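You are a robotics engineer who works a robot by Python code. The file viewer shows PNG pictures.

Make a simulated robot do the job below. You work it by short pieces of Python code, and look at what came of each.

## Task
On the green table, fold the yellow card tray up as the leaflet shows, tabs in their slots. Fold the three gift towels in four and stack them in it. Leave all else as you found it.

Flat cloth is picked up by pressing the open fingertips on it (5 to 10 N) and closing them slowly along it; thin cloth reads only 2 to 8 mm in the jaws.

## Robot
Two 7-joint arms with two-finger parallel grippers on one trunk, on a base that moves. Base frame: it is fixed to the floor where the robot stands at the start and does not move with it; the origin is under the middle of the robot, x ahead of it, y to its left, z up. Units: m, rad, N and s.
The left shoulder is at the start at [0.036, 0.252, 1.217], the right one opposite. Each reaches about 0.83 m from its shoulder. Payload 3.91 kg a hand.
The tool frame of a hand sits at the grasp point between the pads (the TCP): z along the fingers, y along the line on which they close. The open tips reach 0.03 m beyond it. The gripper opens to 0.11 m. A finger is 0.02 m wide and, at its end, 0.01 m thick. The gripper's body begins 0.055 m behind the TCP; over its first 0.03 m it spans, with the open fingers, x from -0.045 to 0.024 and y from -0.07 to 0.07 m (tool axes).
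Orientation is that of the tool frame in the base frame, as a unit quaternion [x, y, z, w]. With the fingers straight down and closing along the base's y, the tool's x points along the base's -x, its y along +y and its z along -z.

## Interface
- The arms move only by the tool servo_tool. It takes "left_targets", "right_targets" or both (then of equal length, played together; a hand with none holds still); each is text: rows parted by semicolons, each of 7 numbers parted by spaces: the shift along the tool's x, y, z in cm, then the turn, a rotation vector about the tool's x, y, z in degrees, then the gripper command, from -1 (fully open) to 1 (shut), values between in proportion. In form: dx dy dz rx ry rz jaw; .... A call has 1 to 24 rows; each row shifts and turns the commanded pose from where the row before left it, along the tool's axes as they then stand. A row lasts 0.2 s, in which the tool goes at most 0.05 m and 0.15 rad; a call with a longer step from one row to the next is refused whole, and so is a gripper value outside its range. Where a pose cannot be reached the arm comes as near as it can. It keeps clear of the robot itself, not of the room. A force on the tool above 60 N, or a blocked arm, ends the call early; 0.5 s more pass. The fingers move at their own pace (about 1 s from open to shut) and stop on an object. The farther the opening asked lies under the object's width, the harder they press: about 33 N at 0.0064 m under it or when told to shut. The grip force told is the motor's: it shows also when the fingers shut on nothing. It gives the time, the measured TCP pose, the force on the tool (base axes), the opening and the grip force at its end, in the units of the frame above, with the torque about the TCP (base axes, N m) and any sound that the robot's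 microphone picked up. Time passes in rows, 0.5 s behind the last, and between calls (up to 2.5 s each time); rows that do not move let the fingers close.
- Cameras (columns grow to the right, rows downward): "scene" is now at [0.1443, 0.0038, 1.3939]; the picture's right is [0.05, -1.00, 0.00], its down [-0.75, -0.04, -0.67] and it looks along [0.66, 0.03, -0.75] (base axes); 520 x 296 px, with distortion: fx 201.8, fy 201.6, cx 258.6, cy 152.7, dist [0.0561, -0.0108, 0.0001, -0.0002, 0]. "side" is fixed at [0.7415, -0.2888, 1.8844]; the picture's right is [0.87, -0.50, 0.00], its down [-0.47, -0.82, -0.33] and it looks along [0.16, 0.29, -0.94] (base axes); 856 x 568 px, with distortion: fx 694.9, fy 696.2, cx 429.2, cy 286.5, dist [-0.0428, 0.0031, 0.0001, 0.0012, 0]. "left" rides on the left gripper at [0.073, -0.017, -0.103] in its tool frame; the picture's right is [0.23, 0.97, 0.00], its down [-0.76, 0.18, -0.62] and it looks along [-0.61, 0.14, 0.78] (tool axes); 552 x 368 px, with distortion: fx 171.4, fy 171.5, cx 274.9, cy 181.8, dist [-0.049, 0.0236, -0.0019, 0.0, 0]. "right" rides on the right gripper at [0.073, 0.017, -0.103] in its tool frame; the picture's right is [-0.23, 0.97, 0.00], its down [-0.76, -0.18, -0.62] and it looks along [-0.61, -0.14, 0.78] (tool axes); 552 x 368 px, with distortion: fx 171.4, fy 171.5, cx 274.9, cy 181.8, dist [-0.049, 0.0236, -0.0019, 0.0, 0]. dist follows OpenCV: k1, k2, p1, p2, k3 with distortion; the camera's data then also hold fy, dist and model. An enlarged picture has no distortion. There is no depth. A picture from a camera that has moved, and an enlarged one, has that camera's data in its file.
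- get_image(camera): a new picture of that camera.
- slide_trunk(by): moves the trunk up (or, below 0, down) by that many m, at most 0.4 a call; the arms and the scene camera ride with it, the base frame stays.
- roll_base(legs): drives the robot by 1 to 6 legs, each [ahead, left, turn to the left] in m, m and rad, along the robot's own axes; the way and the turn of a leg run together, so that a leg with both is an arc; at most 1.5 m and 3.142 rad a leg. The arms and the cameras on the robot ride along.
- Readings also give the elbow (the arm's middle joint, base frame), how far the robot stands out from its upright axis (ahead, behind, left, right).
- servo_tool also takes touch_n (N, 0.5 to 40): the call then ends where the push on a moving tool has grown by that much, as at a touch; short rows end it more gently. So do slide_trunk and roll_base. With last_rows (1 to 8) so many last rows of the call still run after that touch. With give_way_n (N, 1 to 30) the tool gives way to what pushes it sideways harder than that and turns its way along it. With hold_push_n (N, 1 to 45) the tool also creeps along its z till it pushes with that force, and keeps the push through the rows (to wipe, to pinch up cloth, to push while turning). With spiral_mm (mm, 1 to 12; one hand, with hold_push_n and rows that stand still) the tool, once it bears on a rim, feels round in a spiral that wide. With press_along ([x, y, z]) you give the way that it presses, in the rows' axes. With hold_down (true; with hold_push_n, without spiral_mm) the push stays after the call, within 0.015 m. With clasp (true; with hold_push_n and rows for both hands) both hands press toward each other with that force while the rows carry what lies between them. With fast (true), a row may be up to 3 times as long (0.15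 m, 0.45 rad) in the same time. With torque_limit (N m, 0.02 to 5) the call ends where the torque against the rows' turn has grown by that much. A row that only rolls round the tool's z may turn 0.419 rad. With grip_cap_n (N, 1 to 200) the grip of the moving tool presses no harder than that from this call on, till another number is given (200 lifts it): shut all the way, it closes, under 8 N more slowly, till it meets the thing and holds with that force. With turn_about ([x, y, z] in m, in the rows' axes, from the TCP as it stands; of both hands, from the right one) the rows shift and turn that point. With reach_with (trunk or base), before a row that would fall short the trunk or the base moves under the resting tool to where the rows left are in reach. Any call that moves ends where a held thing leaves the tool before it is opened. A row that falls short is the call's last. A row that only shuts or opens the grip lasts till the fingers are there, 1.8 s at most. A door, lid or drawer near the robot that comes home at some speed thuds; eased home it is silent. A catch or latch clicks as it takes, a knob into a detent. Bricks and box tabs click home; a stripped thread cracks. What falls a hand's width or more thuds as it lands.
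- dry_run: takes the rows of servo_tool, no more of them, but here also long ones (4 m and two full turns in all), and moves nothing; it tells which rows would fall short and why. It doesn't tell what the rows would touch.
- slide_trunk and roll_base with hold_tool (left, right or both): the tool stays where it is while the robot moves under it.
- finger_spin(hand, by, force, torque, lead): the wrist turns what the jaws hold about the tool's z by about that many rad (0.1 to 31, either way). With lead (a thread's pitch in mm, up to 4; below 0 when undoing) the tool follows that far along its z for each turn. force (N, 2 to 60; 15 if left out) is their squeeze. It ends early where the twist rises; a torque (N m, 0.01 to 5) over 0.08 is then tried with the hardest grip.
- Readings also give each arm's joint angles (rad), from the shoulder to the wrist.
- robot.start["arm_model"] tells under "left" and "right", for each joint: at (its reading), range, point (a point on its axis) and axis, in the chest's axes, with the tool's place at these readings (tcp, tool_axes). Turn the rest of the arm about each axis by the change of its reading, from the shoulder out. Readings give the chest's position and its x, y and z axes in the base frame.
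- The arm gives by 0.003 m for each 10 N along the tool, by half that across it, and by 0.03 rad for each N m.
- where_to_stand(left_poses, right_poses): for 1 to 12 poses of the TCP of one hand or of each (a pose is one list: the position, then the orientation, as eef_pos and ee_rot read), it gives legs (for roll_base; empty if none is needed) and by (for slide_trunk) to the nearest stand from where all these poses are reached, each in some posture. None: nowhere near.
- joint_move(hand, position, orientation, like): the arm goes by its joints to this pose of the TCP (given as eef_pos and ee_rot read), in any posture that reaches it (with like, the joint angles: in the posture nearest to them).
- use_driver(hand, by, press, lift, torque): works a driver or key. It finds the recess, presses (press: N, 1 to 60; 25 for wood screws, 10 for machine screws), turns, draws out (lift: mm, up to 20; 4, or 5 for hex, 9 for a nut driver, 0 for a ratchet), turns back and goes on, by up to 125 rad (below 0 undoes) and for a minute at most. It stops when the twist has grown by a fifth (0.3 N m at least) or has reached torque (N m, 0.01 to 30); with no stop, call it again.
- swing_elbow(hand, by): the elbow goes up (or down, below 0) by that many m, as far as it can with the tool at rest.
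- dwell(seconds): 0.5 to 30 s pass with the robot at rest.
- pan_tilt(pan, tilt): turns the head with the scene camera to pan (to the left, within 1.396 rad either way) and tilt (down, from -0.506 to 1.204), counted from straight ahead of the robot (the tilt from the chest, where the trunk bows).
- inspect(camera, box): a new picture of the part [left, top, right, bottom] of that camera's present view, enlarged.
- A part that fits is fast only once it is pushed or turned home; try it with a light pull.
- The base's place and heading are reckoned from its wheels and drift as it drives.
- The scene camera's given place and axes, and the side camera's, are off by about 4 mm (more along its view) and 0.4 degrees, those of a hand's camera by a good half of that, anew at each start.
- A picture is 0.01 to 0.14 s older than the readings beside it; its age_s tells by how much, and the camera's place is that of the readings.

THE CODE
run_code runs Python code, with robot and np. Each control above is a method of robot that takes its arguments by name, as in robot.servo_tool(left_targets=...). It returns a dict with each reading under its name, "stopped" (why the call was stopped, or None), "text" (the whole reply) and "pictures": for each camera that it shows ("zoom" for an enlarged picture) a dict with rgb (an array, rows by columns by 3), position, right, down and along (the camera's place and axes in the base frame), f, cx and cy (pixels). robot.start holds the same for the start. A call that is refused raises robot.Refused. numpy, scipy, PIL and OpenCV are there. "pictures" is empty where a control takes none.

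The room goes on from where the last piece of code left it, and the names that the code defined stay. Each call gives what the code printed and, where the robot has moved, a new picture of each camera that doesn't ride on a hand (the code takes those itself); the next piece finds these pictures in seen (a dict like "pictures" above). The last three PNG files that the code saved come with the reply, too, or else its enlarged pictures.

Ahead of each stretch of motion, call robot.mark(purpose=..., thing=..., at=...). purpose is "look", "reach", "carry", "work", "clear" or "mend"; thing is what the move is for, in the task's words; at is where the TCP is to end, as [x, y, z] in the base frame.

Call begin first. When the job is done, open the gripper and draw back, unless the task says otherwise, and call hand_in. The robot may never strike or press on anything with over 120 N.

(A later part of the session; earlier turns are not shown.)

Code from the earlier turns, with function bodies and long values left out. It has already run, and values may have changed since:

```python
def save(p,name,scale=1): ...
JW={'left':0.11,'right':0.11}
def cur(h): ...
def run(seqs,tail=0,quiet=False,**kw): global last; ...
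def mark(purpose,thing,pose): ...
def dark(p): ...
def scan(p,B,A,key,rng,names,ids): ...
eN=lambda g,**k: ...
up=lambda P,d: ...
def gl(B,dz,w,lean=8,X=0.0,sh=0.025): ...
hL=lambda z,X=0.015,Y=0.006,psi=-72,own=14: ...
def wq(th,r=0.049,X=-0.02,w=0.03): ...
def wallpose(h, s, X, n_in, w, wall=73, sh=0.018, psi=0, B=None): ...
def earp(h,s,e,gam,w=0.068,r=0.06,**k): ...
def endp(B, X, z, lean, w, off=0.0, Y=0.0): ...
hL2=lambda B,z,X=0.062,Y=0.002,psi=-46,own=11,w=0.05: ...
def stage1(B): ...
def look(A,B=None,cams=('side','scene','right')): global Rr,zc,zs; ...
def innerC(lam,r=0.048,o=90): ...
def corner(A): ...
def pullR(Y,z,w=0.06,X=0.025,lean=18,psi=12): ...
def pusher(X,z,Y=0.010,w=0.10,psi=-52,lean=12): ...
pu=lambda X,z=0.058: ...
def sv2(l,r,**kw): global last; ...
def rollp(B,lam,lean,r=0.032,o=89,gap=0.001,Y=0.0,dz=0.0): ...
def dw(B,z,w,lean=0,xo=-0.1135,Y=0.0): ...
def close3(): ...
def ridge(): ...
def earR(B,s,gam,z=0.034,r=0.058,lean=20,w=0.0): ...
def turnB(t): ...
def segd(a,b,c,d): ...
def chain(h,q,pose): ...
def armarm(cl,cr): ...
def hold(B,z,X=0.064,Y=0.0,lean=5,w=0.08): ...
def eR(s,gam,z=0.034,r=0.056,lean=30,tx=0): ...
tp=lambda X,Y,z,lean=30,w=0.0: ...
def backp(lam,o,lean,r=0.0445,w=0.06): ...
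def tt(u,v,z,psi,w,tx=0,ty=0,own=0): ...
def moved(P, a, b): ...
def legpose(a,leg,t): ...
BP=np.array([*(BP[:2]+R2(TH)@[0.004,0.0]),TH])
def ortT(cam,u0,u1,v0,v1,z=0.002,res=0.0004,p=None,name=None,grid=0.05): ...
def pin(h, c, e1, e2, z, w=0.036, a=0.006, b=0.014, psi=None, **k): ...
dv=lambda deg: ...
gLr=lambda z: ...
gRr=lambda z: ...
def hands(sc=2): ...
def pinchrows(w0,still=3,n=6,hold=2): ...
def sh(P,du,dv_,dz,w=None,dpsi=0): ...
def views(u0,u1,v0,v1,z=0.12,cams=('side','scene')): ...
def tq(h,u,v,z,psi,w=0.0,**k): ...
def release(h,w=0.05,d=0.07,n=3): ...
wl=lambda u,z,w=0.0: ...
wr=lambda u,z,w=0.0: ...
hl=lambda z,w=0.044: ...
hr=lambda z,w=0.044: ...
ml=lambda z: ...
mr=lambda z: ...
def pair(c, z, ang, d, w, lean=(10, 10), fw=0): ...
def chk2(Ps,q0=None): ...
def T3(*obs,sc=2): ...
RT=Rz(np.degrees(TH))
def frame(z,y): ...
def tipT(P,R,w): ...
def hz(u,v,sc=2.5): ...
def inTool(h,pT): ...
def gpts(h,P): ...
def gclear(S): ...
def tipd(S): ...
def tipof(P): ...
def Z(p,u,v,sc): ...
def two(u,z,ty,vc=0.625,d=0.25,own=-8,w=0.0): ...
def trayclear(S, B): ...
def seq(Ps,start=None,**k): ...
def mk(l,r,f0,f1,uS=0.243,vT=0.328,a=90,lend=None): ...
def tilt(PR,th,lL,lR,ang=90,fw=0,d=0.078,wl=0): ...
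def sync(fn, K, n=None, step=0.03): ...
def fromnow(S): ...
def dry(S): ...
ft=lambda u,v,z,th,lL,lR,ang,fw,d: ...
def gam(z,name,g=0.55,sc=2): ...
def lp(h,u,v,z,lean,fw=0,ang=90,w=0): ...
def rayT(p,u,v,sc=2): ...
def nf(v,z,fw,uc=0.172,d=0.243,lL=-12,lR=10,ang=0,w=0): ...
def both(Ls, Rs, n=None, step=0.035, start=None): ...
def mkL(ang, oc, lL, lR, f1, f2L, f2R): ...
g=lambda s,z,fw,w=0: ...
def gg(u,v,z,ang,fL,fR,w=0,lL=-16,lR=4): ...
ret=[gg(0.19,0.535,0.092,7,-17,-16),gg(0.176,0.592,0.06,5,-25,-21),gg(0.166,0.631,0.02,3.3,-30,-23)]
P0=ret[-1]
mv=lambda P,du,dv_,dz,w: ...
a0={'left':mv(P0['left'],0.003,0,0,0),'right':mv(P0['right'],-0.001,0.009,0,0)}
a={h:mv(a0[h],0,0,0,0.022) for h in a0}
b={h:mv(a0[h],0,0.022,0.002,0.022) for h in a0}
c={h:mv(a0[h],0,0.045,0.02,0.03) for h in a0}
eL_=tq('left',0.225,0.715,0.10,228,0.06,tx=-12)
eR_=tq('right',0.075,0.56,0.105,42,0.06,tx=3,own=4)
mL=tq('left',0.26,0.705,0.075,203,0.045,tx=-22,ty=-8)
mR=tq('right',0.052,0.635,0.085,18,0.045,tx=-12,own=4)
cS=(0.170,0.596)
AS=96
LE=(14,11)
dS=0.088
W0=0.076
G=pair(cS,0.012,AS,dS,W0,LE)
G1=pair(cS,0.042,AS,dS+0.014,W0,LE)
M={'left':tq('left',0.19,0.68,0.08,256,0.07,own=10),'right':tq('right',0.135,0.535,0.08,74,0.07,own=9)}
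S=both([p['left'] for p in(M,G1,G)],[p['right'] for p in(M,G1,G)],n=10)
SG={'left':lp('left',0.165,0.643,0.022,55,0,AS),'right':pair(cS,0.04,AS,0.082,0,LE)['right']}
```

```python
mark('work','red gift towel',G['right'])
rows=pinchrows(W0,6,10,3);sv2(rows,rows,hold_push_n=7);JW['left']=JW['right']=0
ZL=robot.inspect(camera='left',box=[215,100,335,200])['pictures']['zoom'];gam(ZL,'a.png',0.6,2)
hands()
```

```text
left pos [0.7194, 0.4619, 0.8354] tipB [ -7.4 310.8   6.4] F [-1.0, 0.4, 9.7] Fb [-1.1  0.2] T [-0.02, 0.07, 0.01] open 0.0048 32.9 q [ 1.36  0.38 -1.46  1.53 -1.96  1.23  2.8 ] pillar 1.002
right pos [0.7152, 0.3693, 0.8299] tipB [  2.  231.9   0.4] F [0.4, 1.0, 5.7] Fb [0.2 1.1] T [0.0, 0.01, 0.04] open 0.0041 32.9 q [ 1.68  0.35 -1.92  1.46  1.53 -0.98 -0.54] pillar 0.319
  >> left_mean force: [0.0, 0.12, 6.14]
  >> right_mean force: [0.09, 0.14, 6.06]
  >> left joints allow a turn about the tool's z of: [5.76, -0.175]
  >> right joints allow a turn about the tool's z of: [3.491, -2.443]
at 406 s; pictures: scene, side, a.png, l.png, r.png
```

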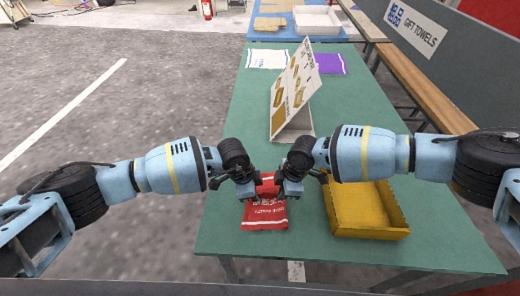

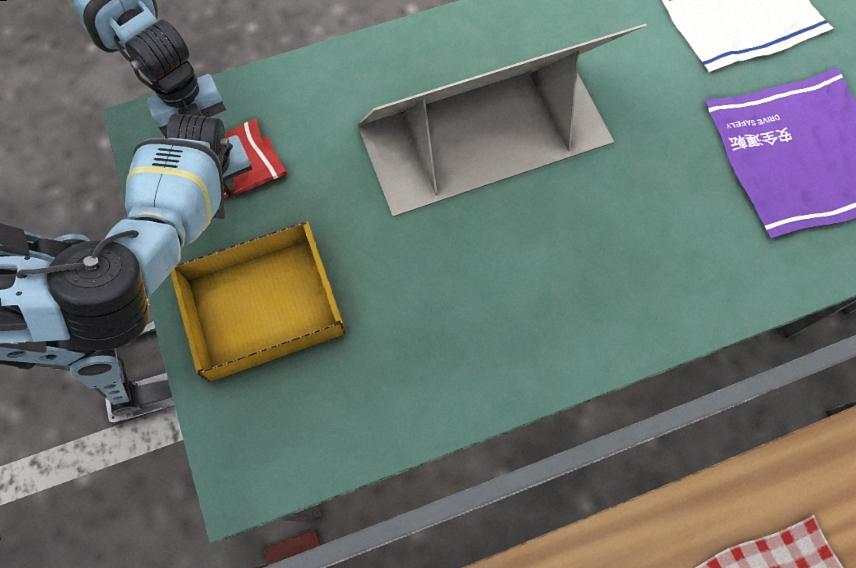

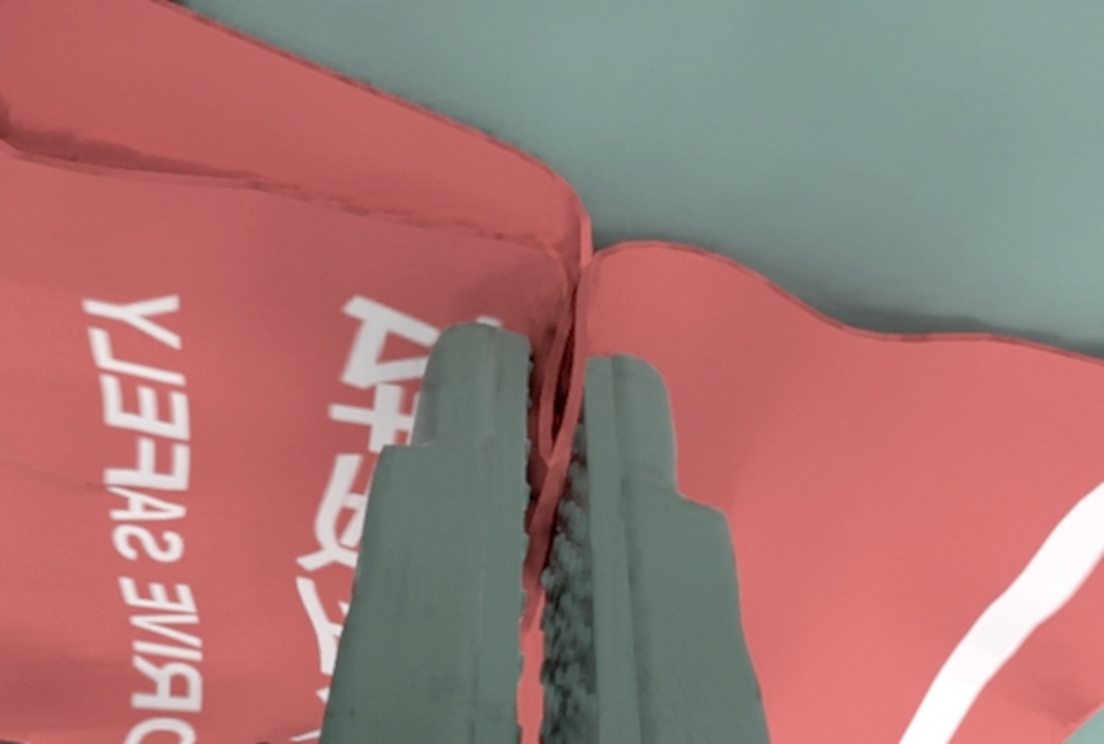

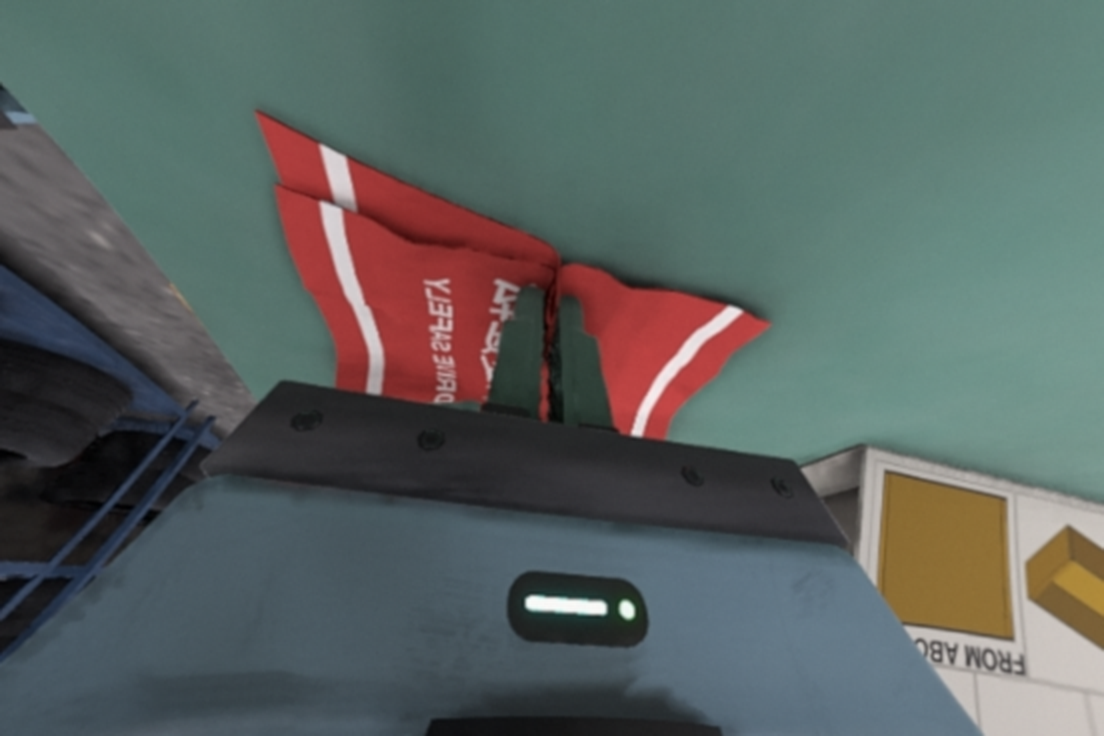

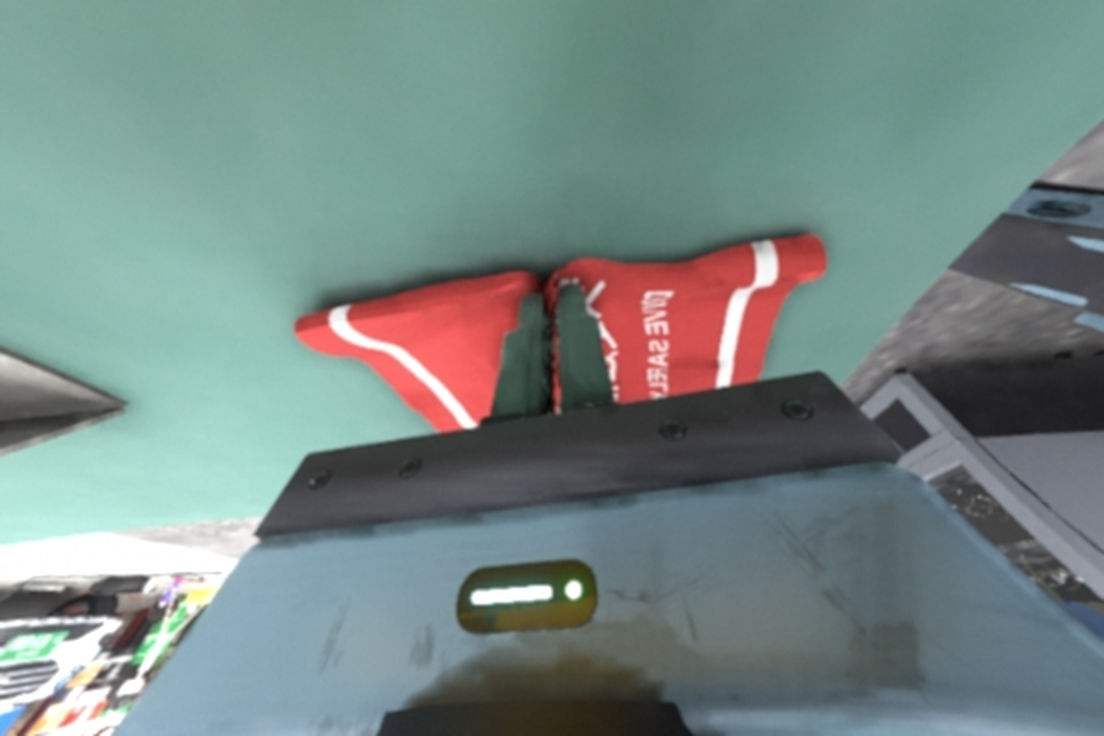

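```python
tl,tr=tipof(cur('left')),tipof(cur('right'));print(tl,tr)
cS2=tuple((tl[:2]+tr[:2])/2);dS=0.0775
U=pair(cS2,0.07,AS,dS,0,LE)
S=both([U['left']],[U['right']],n=4);gclear(S);mark('work','red gift towel',U['right']);run(S)
ZL=robot.inspect(camera='left',box=[200,70,350,200])['pictures']['zoom'];gam(ZL,'a.png',0.6,2)
ZS=robot.inspect(camera='scene',box=[225,160,310,245])['pictures']['zoom'];gam(ZS,'b.png',0.8,2)
```

```text
[0.1656 0.6338 0.0064] [0.175  0.5549 0.0004]
hand-hand min 0.027 at 4; lowest body 0.079
left pos [0.7199, 0.4615, 0.8976] tipB [ -7.  311.   68.4] F [0.2, -0.2, 0.3] Fb [ 0.2 -0.2] T [-0.07, 0.04, 0.01] open 0.0048 33.1 q [ 1.44  0.4  -1.41  1.63 -1.89  1.36  2.86] pillar 1.009
right pos [0.7142, 0.3695, 0.8955] tipB [  1.1 231.8  66. ] F [0.1, 0.3, -0.4] Fb [0.1 0.3] T [0.02, 0.01, 0.04] open 0.0041 32.9 q [ 1.79  0.39 -1.88  1.58  1.59 -1.07 -0.5 ] pillar 0.305
  >> left joints allow a turn about the tool's z of: [5.934, -0.175]
  >> right joints allow a turn about the tool's z of: [3.491, -2.443]
at 408 s; pictures: scene, side, a.png, b.png
```

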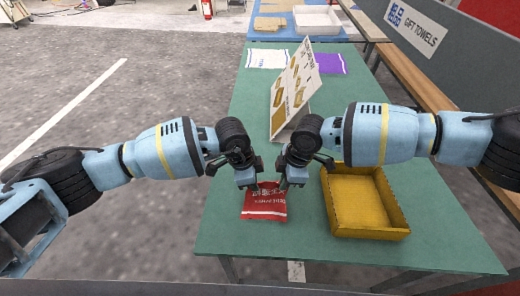

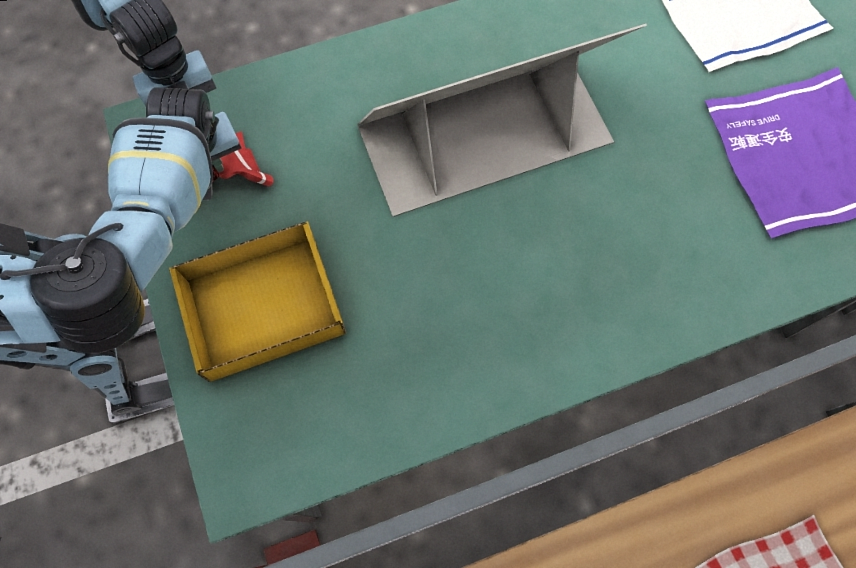

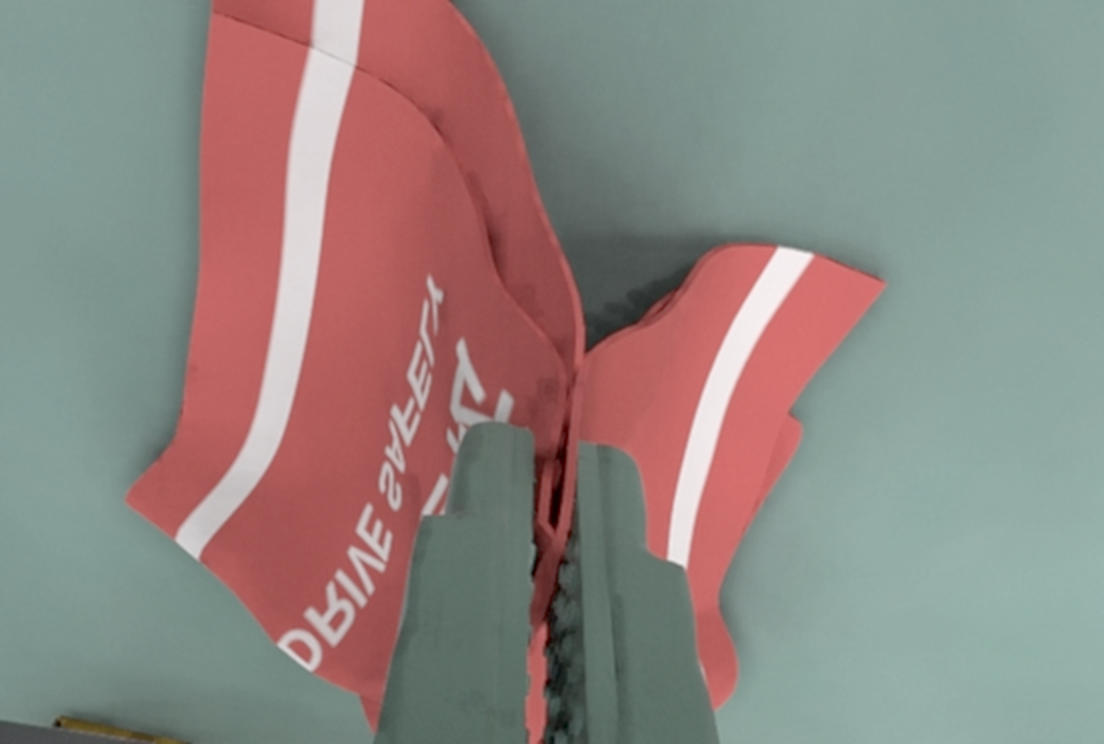

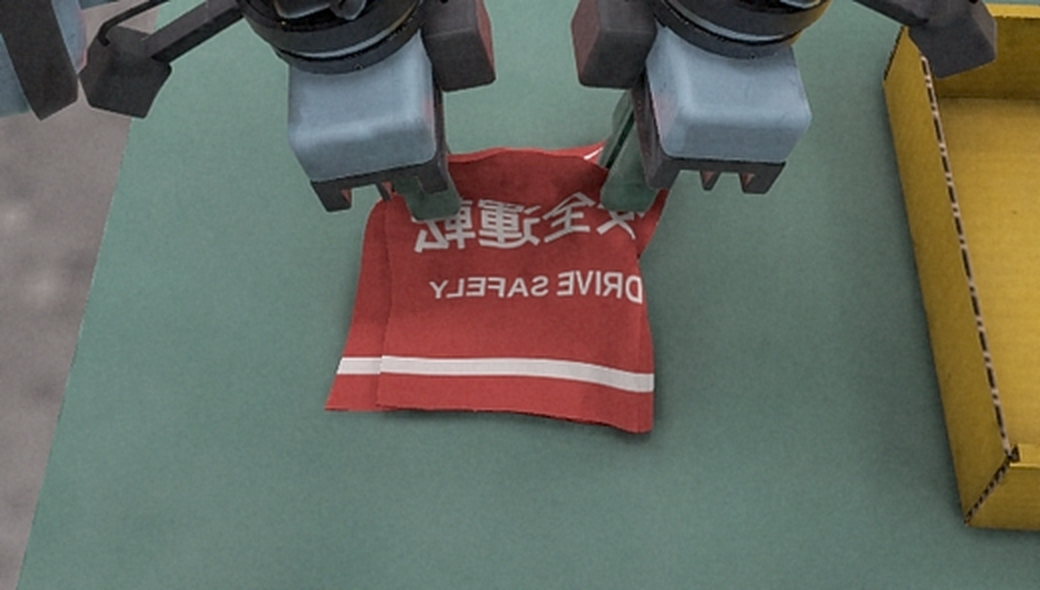

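```python
fp=lambda u,v,z,ang,lL,lR,fw,d=0.0775,w=0: pair((u,v),z,ang,d,w,(lL,lR),fw)
K=[(*cS2,0.07,AS,14,11,0),(0.172,0.585,0.14,95,15,11,-2),(0.195,0.48,0.20,92,20,6,-10),(0.218,0.328,0.195,90,25,1,-20)]
S=fromnow(sync(fp,K,n=15));gclear(S);trayclear(S,BP)
D=[K[-1],(0.225,0.325,0.15,90,26,0,-22),(0.243,0.325,0.118,90,26,0,-24),(0.215,0.325,0.098,90,25,1,-23),(0.175,0.325,0.065,90,24,2,-21),(0.135,0.325,0.028,90,21,5,-20)]
S2=sync(fp,D,n=12);trayclear(S2,BP);q=chk2([{h:S[h][i] for h in S} for i in(5,10,15)]+[{h:S2[h][i] for h in S} for i in(4,8,12)])
if dry({h:S[h][::2]+[S[h][-1]]+S2[h][1:] for h in S}):
    mark('carry','red gift towel',S['right'][-1]);run(S)
    ZS=robot.inspect(camera='scene',box=[315,125,415,205])['pictures']['zoom'];gam(ZS,'a.png',0.8,2.5)
    ZD=robot.inspect(camera='side',box=[220,190,370,360])['pictures']['zoom'];gam(ZD,'b.png',0.9,1.3)
    ZL=robot.inspect(camera='left',box=[200,25,330,190])['pictures']['zoom'];gam(ZL,'c.png',0.6,2)
```

```text
hand-hand min 0.027 at 0; lowest body 0.145
tray clearance 0.099 ('right', 0, array([-0.026,  0.113,  0.164]))
tray clearance 0.012 ('left', 12, array([-0.119,  0.094,  0.079]))
err 0.0000 0.0000 ext 0.471 0.453 armarm 0.123 pillar 0.257 [ 1.6   0.33 -1.32  1.69 -1.83  1.45  2.92] [ 1.99  0.54 -1.82  1.77  1.64 -1.18 -0.44]
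err 0.0000 0.0000 ext 0.516 0.425 armarm 0.122 pillar 0.185 [ 1.65  0.07 -1.33  1.46 -1.94  1.36  2.9 ] [ 2.09  0.79 -1.87  1.89  1.52 -1.21 -0.5 ]
err 0.0000 0.0000 ext 0.578 0.417 armarm 0.122 pillar 0.127 [ 1.66 -0.25 -1.37  1.09 -2.06  1.18  2.82] [ 2.11  1.05 -1.94  1.92  1.36 -1.15 -0.65]
err 0.0000 0.0001 ext 0.594 0.435 armarm 0.121 pillar 0.137 [ 1.56 -0.27 -1.45  0.97 -2.16  1.    2.76] [ 1.98  0.99 -2.    1.85  1.17 -0.98 -0.56]
err 0.0001 0.0001 ext 0.576 0.408 armarm 0.122 pillar 0.124 [ 1.47 -0.25 -1.53  1.11 -2.25  1.02  2.92] [ 1.9   1.06 -2.05  1.96  1.05 -0.93 -0.47]
err 0.0002 0.0001 ext 0.565 0.386 armarm 0.122 pillar 0.114 [ 1.28 -0.26 -1.48  1.18 -2.47  1.15  2.98] [ 1.79  1.14 -2.1   2.04  0.91 -0.82 -0.39]
every row is in reach
left pos [0.7199, 0.1958, 1.0253] tipB [ 44.5  43.2 199.7] F [0.4, 0.0, -1.1] Fb [0.4 0.1] T [-0.08, 0.1, -0.01] open 0.0048 33.1 q [ 1.66 -0.25 -1.38  1.09 -2.07  1.18  2.83] pillar 0.795
right pos [0.7055, 0.1072, 1.0198] tipB [ 45.4 -33.5 191.6] F [0.5, 0.5, -0.3] Fb [0.4 0.6] T [0.0, 0.09, 0.04] open 0.0041 32.5 q [ 2.08  1.05 -1.9   1.92  1.36 -1.17 -0.65] pillar 0.127
  >> left joints allow a turn about the tool's z of: [5.934, -0.175]
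  >> right joints allow a turn about the tool's z of: [3.665, -2.269]
at 413 s; pictures: scene, side, a.png, b.png, c.png
```

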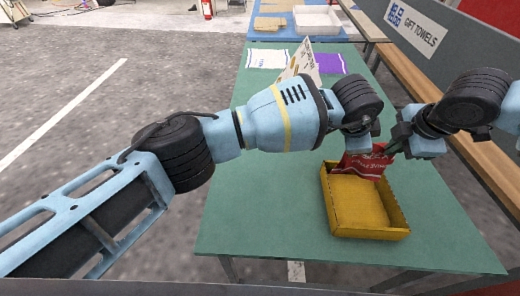

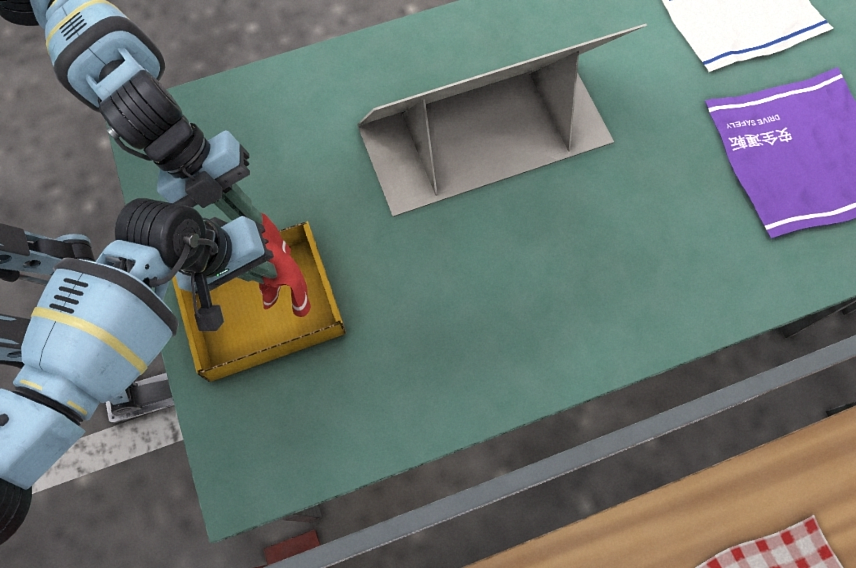

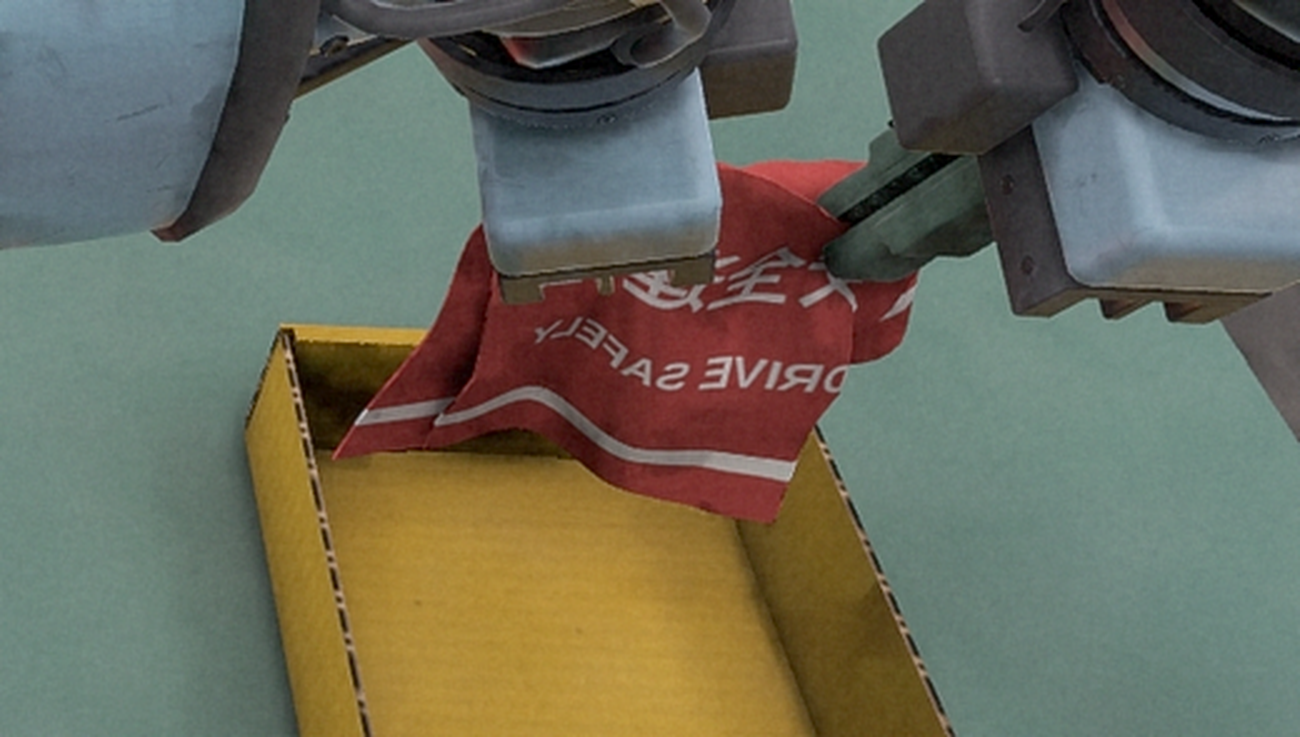

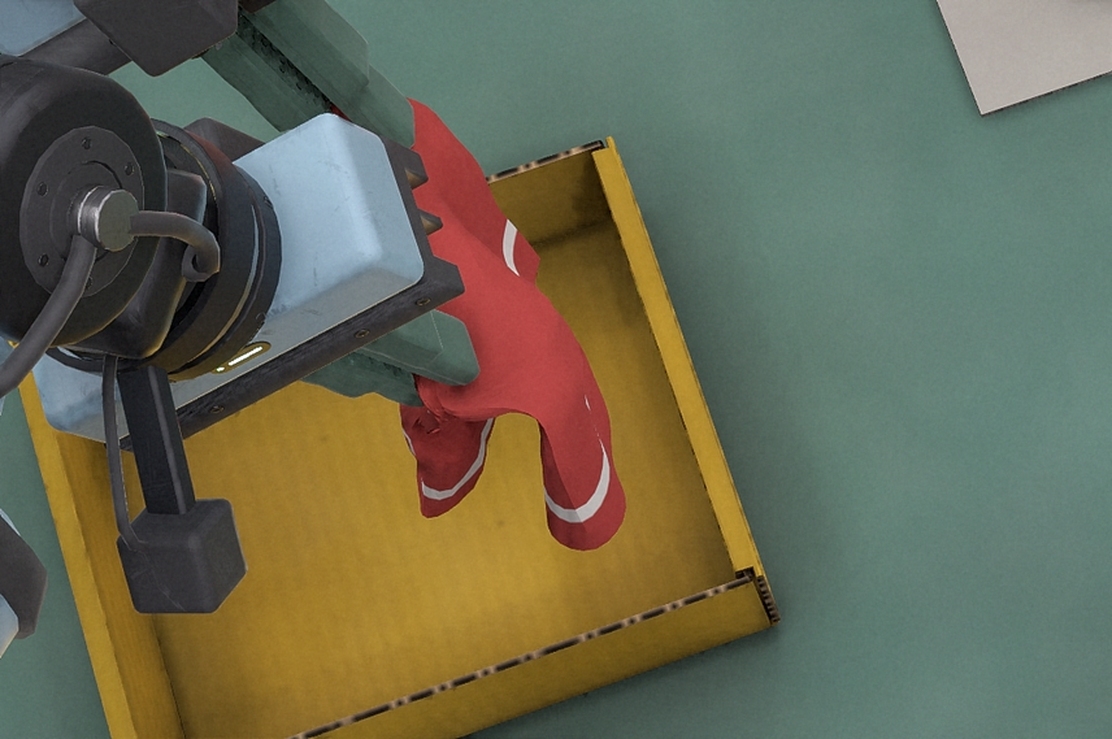

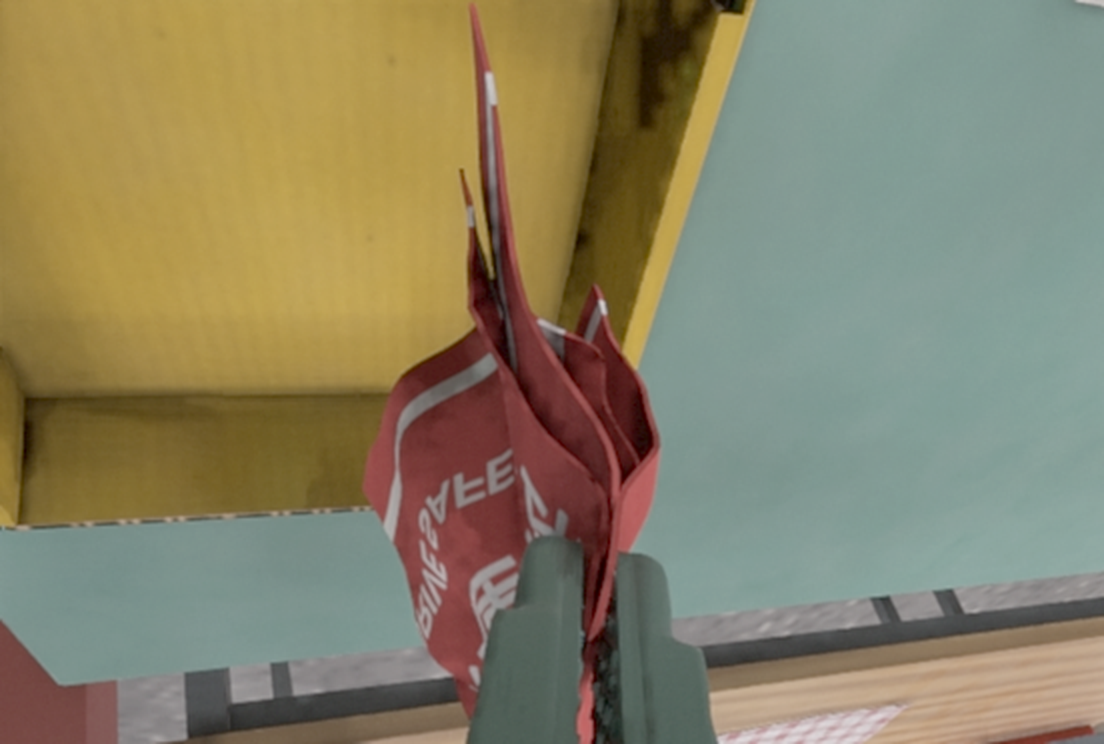

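```python
print('open corner',T3(Z(ZS,335,459,2.5),(ZL,475,5)))
print('near fold tip',T3(Z(ZS,772,522,2.5),Z(ZD,428,516,1.3)))
print('far fold tip',T3(Z(ZS,895,350,2.5),Z(ZD,585,549,1.3)))
print('far corner',T3((ZL,597,287),Z(ZD,538,262,1.3)))
```

```text
open corner (array([0.2108, 0.4126, 0.0899]), [0.0017, 0.0017])
near fold tip (array([0.1877, 0.2825, 0.0961]), [0.0009, 0.0009])
far fold tip (array([0.2364, 0.2411, 0.126 ]), [0.0001, 0.0001])
far corner (array([0.2482, 0.3574, 0.0985]), [0.0017, 0.0017])
at 413 s; pictures: none, as the robot has not moved
```

```python
D=[K[-1],(0.226,0.319,0.163,90,26,0,-24),(0.243,0.327,0.128,90,26,0,-27),(0.246,0.329,0.106,90,25,1,-28),(0.212,0.328,0.09,90,24,2,-27),(0.182,0.327,0.071,90,23,3,-24),(0.154,0.326,0.048,90,22,4,-22),(0.131,0.325,0.029,90,20,6,-20)]
S2=fromnow(sync(fp,D,n=18));trayclear(S2,BP);gclear(S2);_=chk2([{h:S2[h][i] for h in S2} for i in(3,6,9,12,15,18)])
if dry(S2):
    mark('carry','red gift towel',S2['right'][-1]);run(S2)
    ZS=robot.inspect(camera='scene',box=[305,145,415,245])['pictures']['zoom'];gam(ZS,'a.png',0.8,2.5)
    ZD=robot.inspect(camera='side',box=[160,210,360,390])['pictures']['zoom'];gam(ZD,'b.png',0.9,1.3)
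    save(robot.get_image(camera='left')['pictures']['left'],'c.png',2)
```

```text
tray clearance 0.015 ('left', 18, array([-0.123,  0.092,  0.081]))
hand-hand min 0.031 at 0; lowest body 0.077
err 0.0000 0.0000 ext 0.583 0.416 armarm 0.121 pillar 0.124 [ 1.6  -0.26 -1.44  1.06 -2.16  1.07  2.83] [ 2.01  1.06 -1.94  1.92  1.19 -1.06 -0.58]
err 0.0000 0.0000 ext 0.589 0.428 armarm 0.121 pillar 0.134 [ 1.55 -0.25 -1.48  1.01 -2.23  0.98  2.81] [ 1.93  1.01 -1.96  1.87  1.07 -0.97 -0.5 ]
err 0.0000 0.0000 ext 0.586 0.422 armarm 0.122 pillar 0.129 [ 1.51 -0.25 -1.53  1.04 -2.29  0.97  2.88] [ 1.87  1.03 -1.98  1.9   0.99 -0.9  -0.45]
err 0.0000 0.0000 ext 0.572 0.401 armarm 0.122 pillar 0.120 [ 1.48 -0.24 -1.56  1.13 -2.33  1.03  2.97] [ 1.85  1.09 -2.    1.98  0.96 -0.9  -0.43]
err 0.0002 0.0000 ext 0.566 0.390 armarm 0.122 pillar 0.115 [ 1.37 -0.25 -1.51  1.18 -2.41  1.11  2.98] [ 1.81  1.13 -2.03  2.03  0.93 -0.88 -0.41]
err 0.0002 0.0000 ext 0.565 0.384 armarm 0.122 pillar 0.113 [ 1.26 -0.27 -1.47  1.18 -2.5   1.18  2.98] [ 1.76  1.17 -2.06  2.05  0.92 -0.82 -0.42]
every row is in reach
left pos [0.6346, 0.2052, 0.8614] tipB [-41.   40.9  34.9] F [0.6, 0.1, -0.7] Fb [0.6 0.2] T [-0.09, 0.07, -0.02] open 0.0048 32.9 q [ 1.3  -0.27 -1.51  1.18 -2.45  1.16  3.01] pillar 0.789
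right pos [0.6185, 0.1156, 0.8555] tipB [-41.8 -36.7  27.5] F [0.3, 0.0, 0.0] Fb [0.3 0. ] T [0.02, 0.05, 0.06] open 0.0041 33.2 q [ 1.76  1.17 -2.06  2.05  0.91 -0.82 -0.42] pillar 0.113
  >> left joints allow a turn about the tool's z of: [2.269, 0.0]
  >> right joints allow a turn about the tool's z of: [3.491, -2.793]
at 417 s; pictures: scene, side, a.png, b.png, c.png
```

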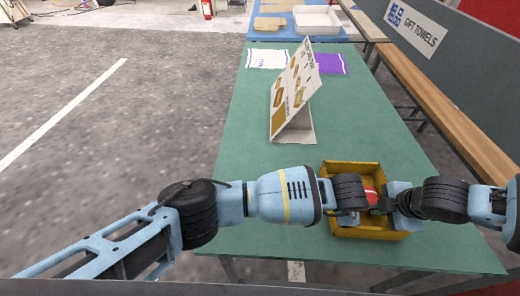

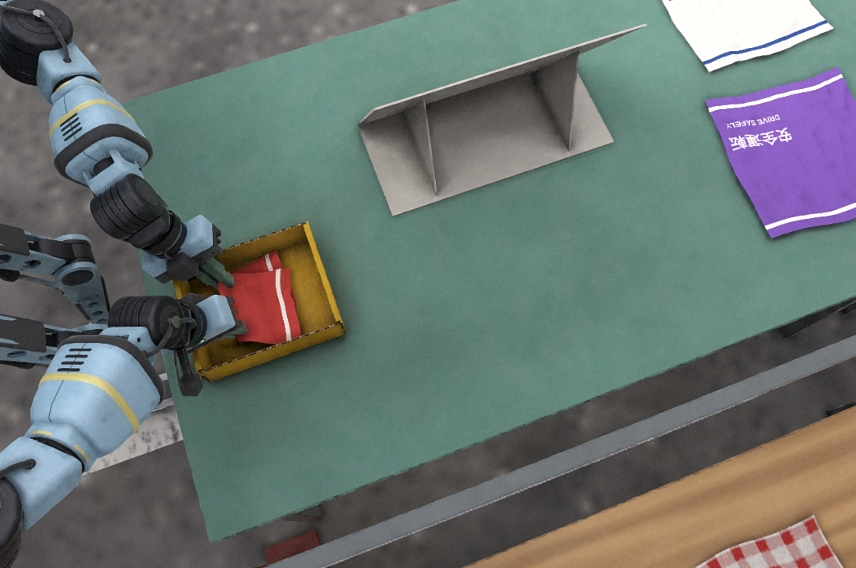

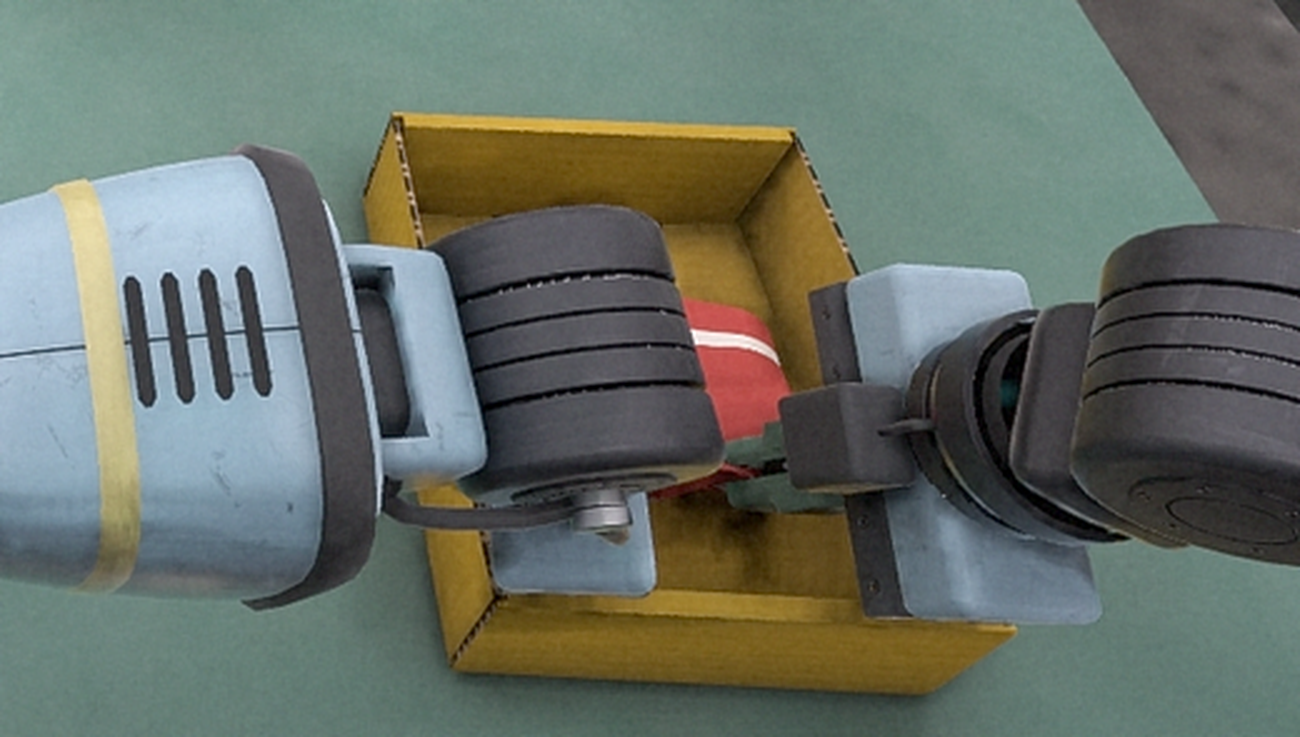

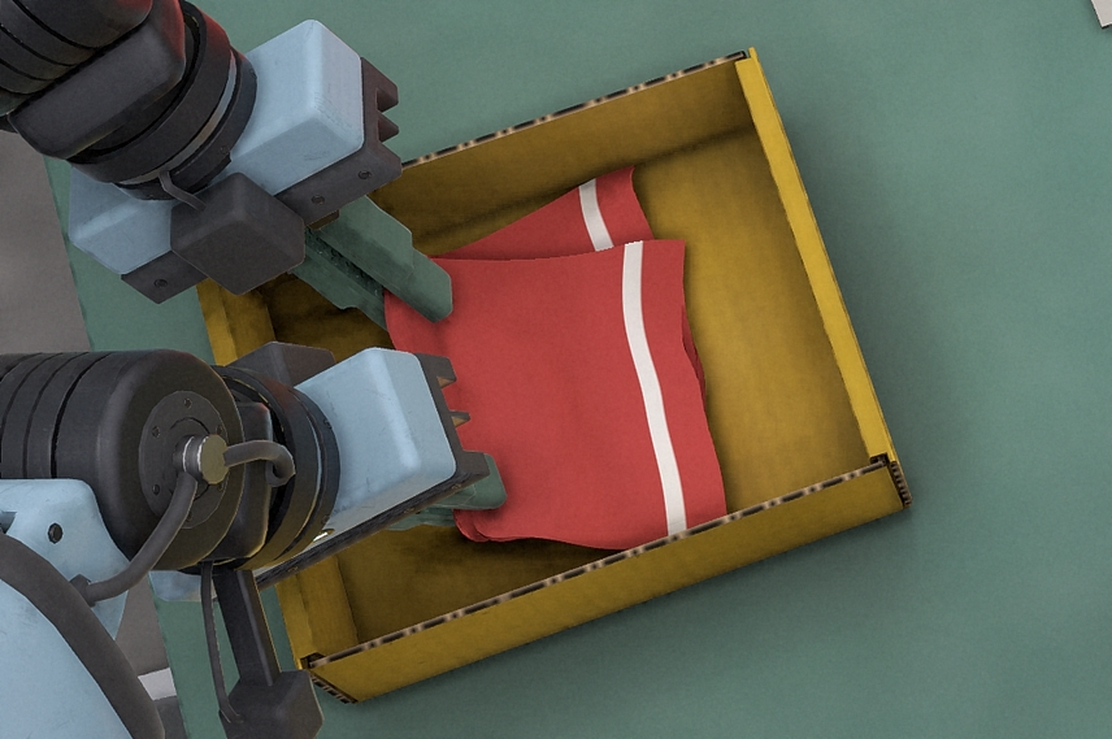

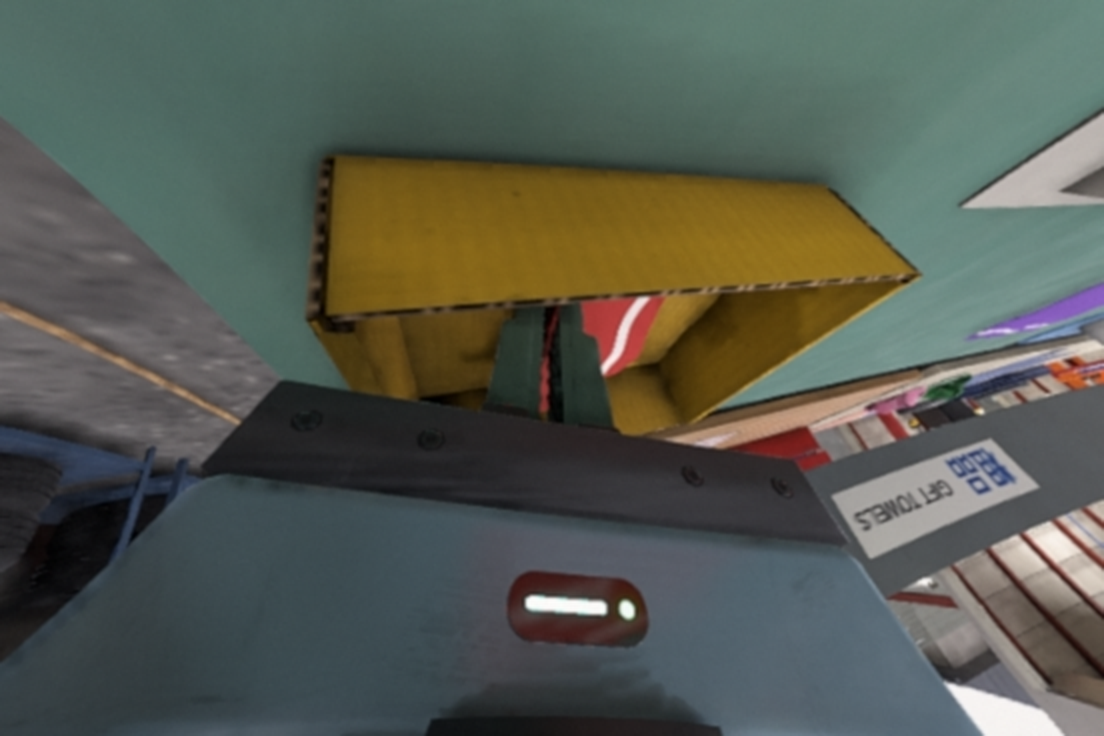

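```python
E=fp(*D[-1]);a={h:(E[h][0],E[h][1],0.028) for h in E}
up1={h:(a[h][0]-a[h][1][:,2]*0.03+RT@np.array([-0.004,0,0]),a[h][1],0.028) for h in a}
up2={h:(a[h][0]-a[h][1][:,2]*0.075+RT@np.array([-0.008,0,0]),a[h][1],0.028) for h in a}
eL_=tq('left',0.10,0.56,0.17,235,0.04,tx=-18,ty=-8);eR_=tq('right',0.075,0.31,0.15,90,0.04,ty=-10)
S=both([up1['left'],up2['left'],eL_],[up1['right'],up2['right'],eR_],start=a,n=10);S={h:[cur(h)]+S[h] for h in S};gclear(S);trayclear(S,BP);_=chk2([{h:S[h][i] for h in S} for i in(3,6,11)])
if dry(S):
    mark('clear','red gift towel',S['right'][-1]);run(S)
    ortT('side',0.02,0.33,0.19,0.46,z=0.012,name='a.png');ortT('scene',0.02,0.33,0.19,0.46,z=0.012,name='b.png');save(robot.get_image(camera='right')['pictures']['right'],'c.png',2)
```

```text
hand-hand min 0.031 at 1; lowest body 0.077
tray clearance 0.013 ('right', 3, array([-0.094, -0.053,  0.076]))
err 0.0002 0.0001 ext 0.525 0.343 armarm 0.144 pillar 0.118 [ 1.21 -0.22 -1.35  1.42 -2.58  1.4   2.98] [ 1.86  1.29 -2.05  2.21  0.99 -0.92 -0.47]
err 0.0001 0.0001 ext 0.480 0.318 armarm 0.184 pillar 0.124 [ 1.28 -0.11 -1.29  1.65 -2.43  1.54  2.87] [ 1.97  1.34 -2.01  2.3   1.13 -1.09 -0.52]
err 0.0000 0.0001 ext 0.412 0.313 armarm 0.282 pillar 0.112 [ 1.37  0.25 -1.17  1.94 -2.08  1.65  2.46] [ 2.03  1.2  -1.96  2.32  1.3  -1.29 -0.41]
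every row is in reach
left pos [0.6388, 0.4014, 1.0004] tipB [-73.7 236.5 172.1] F [0.3, 0.5, -0.6] Fb [0.2 0.5] T [-0.09, 0.03, -0.01] open 0.0398 0.1 q [ 1.36  0.24 -1.16  1.94 -2.09  1.66  2.47] pillar 0.959
right pos [0.5723, 0.15, 0.9762] tipB [-98.  -13.  146.6] F [-0.2, -0.2, -0.5] Fb [-0.2 -0.2] T [0.02, -0.04, 0.02] open 0.041 0.1 q [ 2.05  1.2  -1.97  2.31  1.3  -1.28 -0.42] pillar 0.112
  >> left joints allow a turn about the tool's z of: [5.585, -0.698]
  >> right joints allow a turn about the tool's z of: [3.316, -2.618]
at 420 s; pictures: scene, side, a.png, b.png, c.png
```

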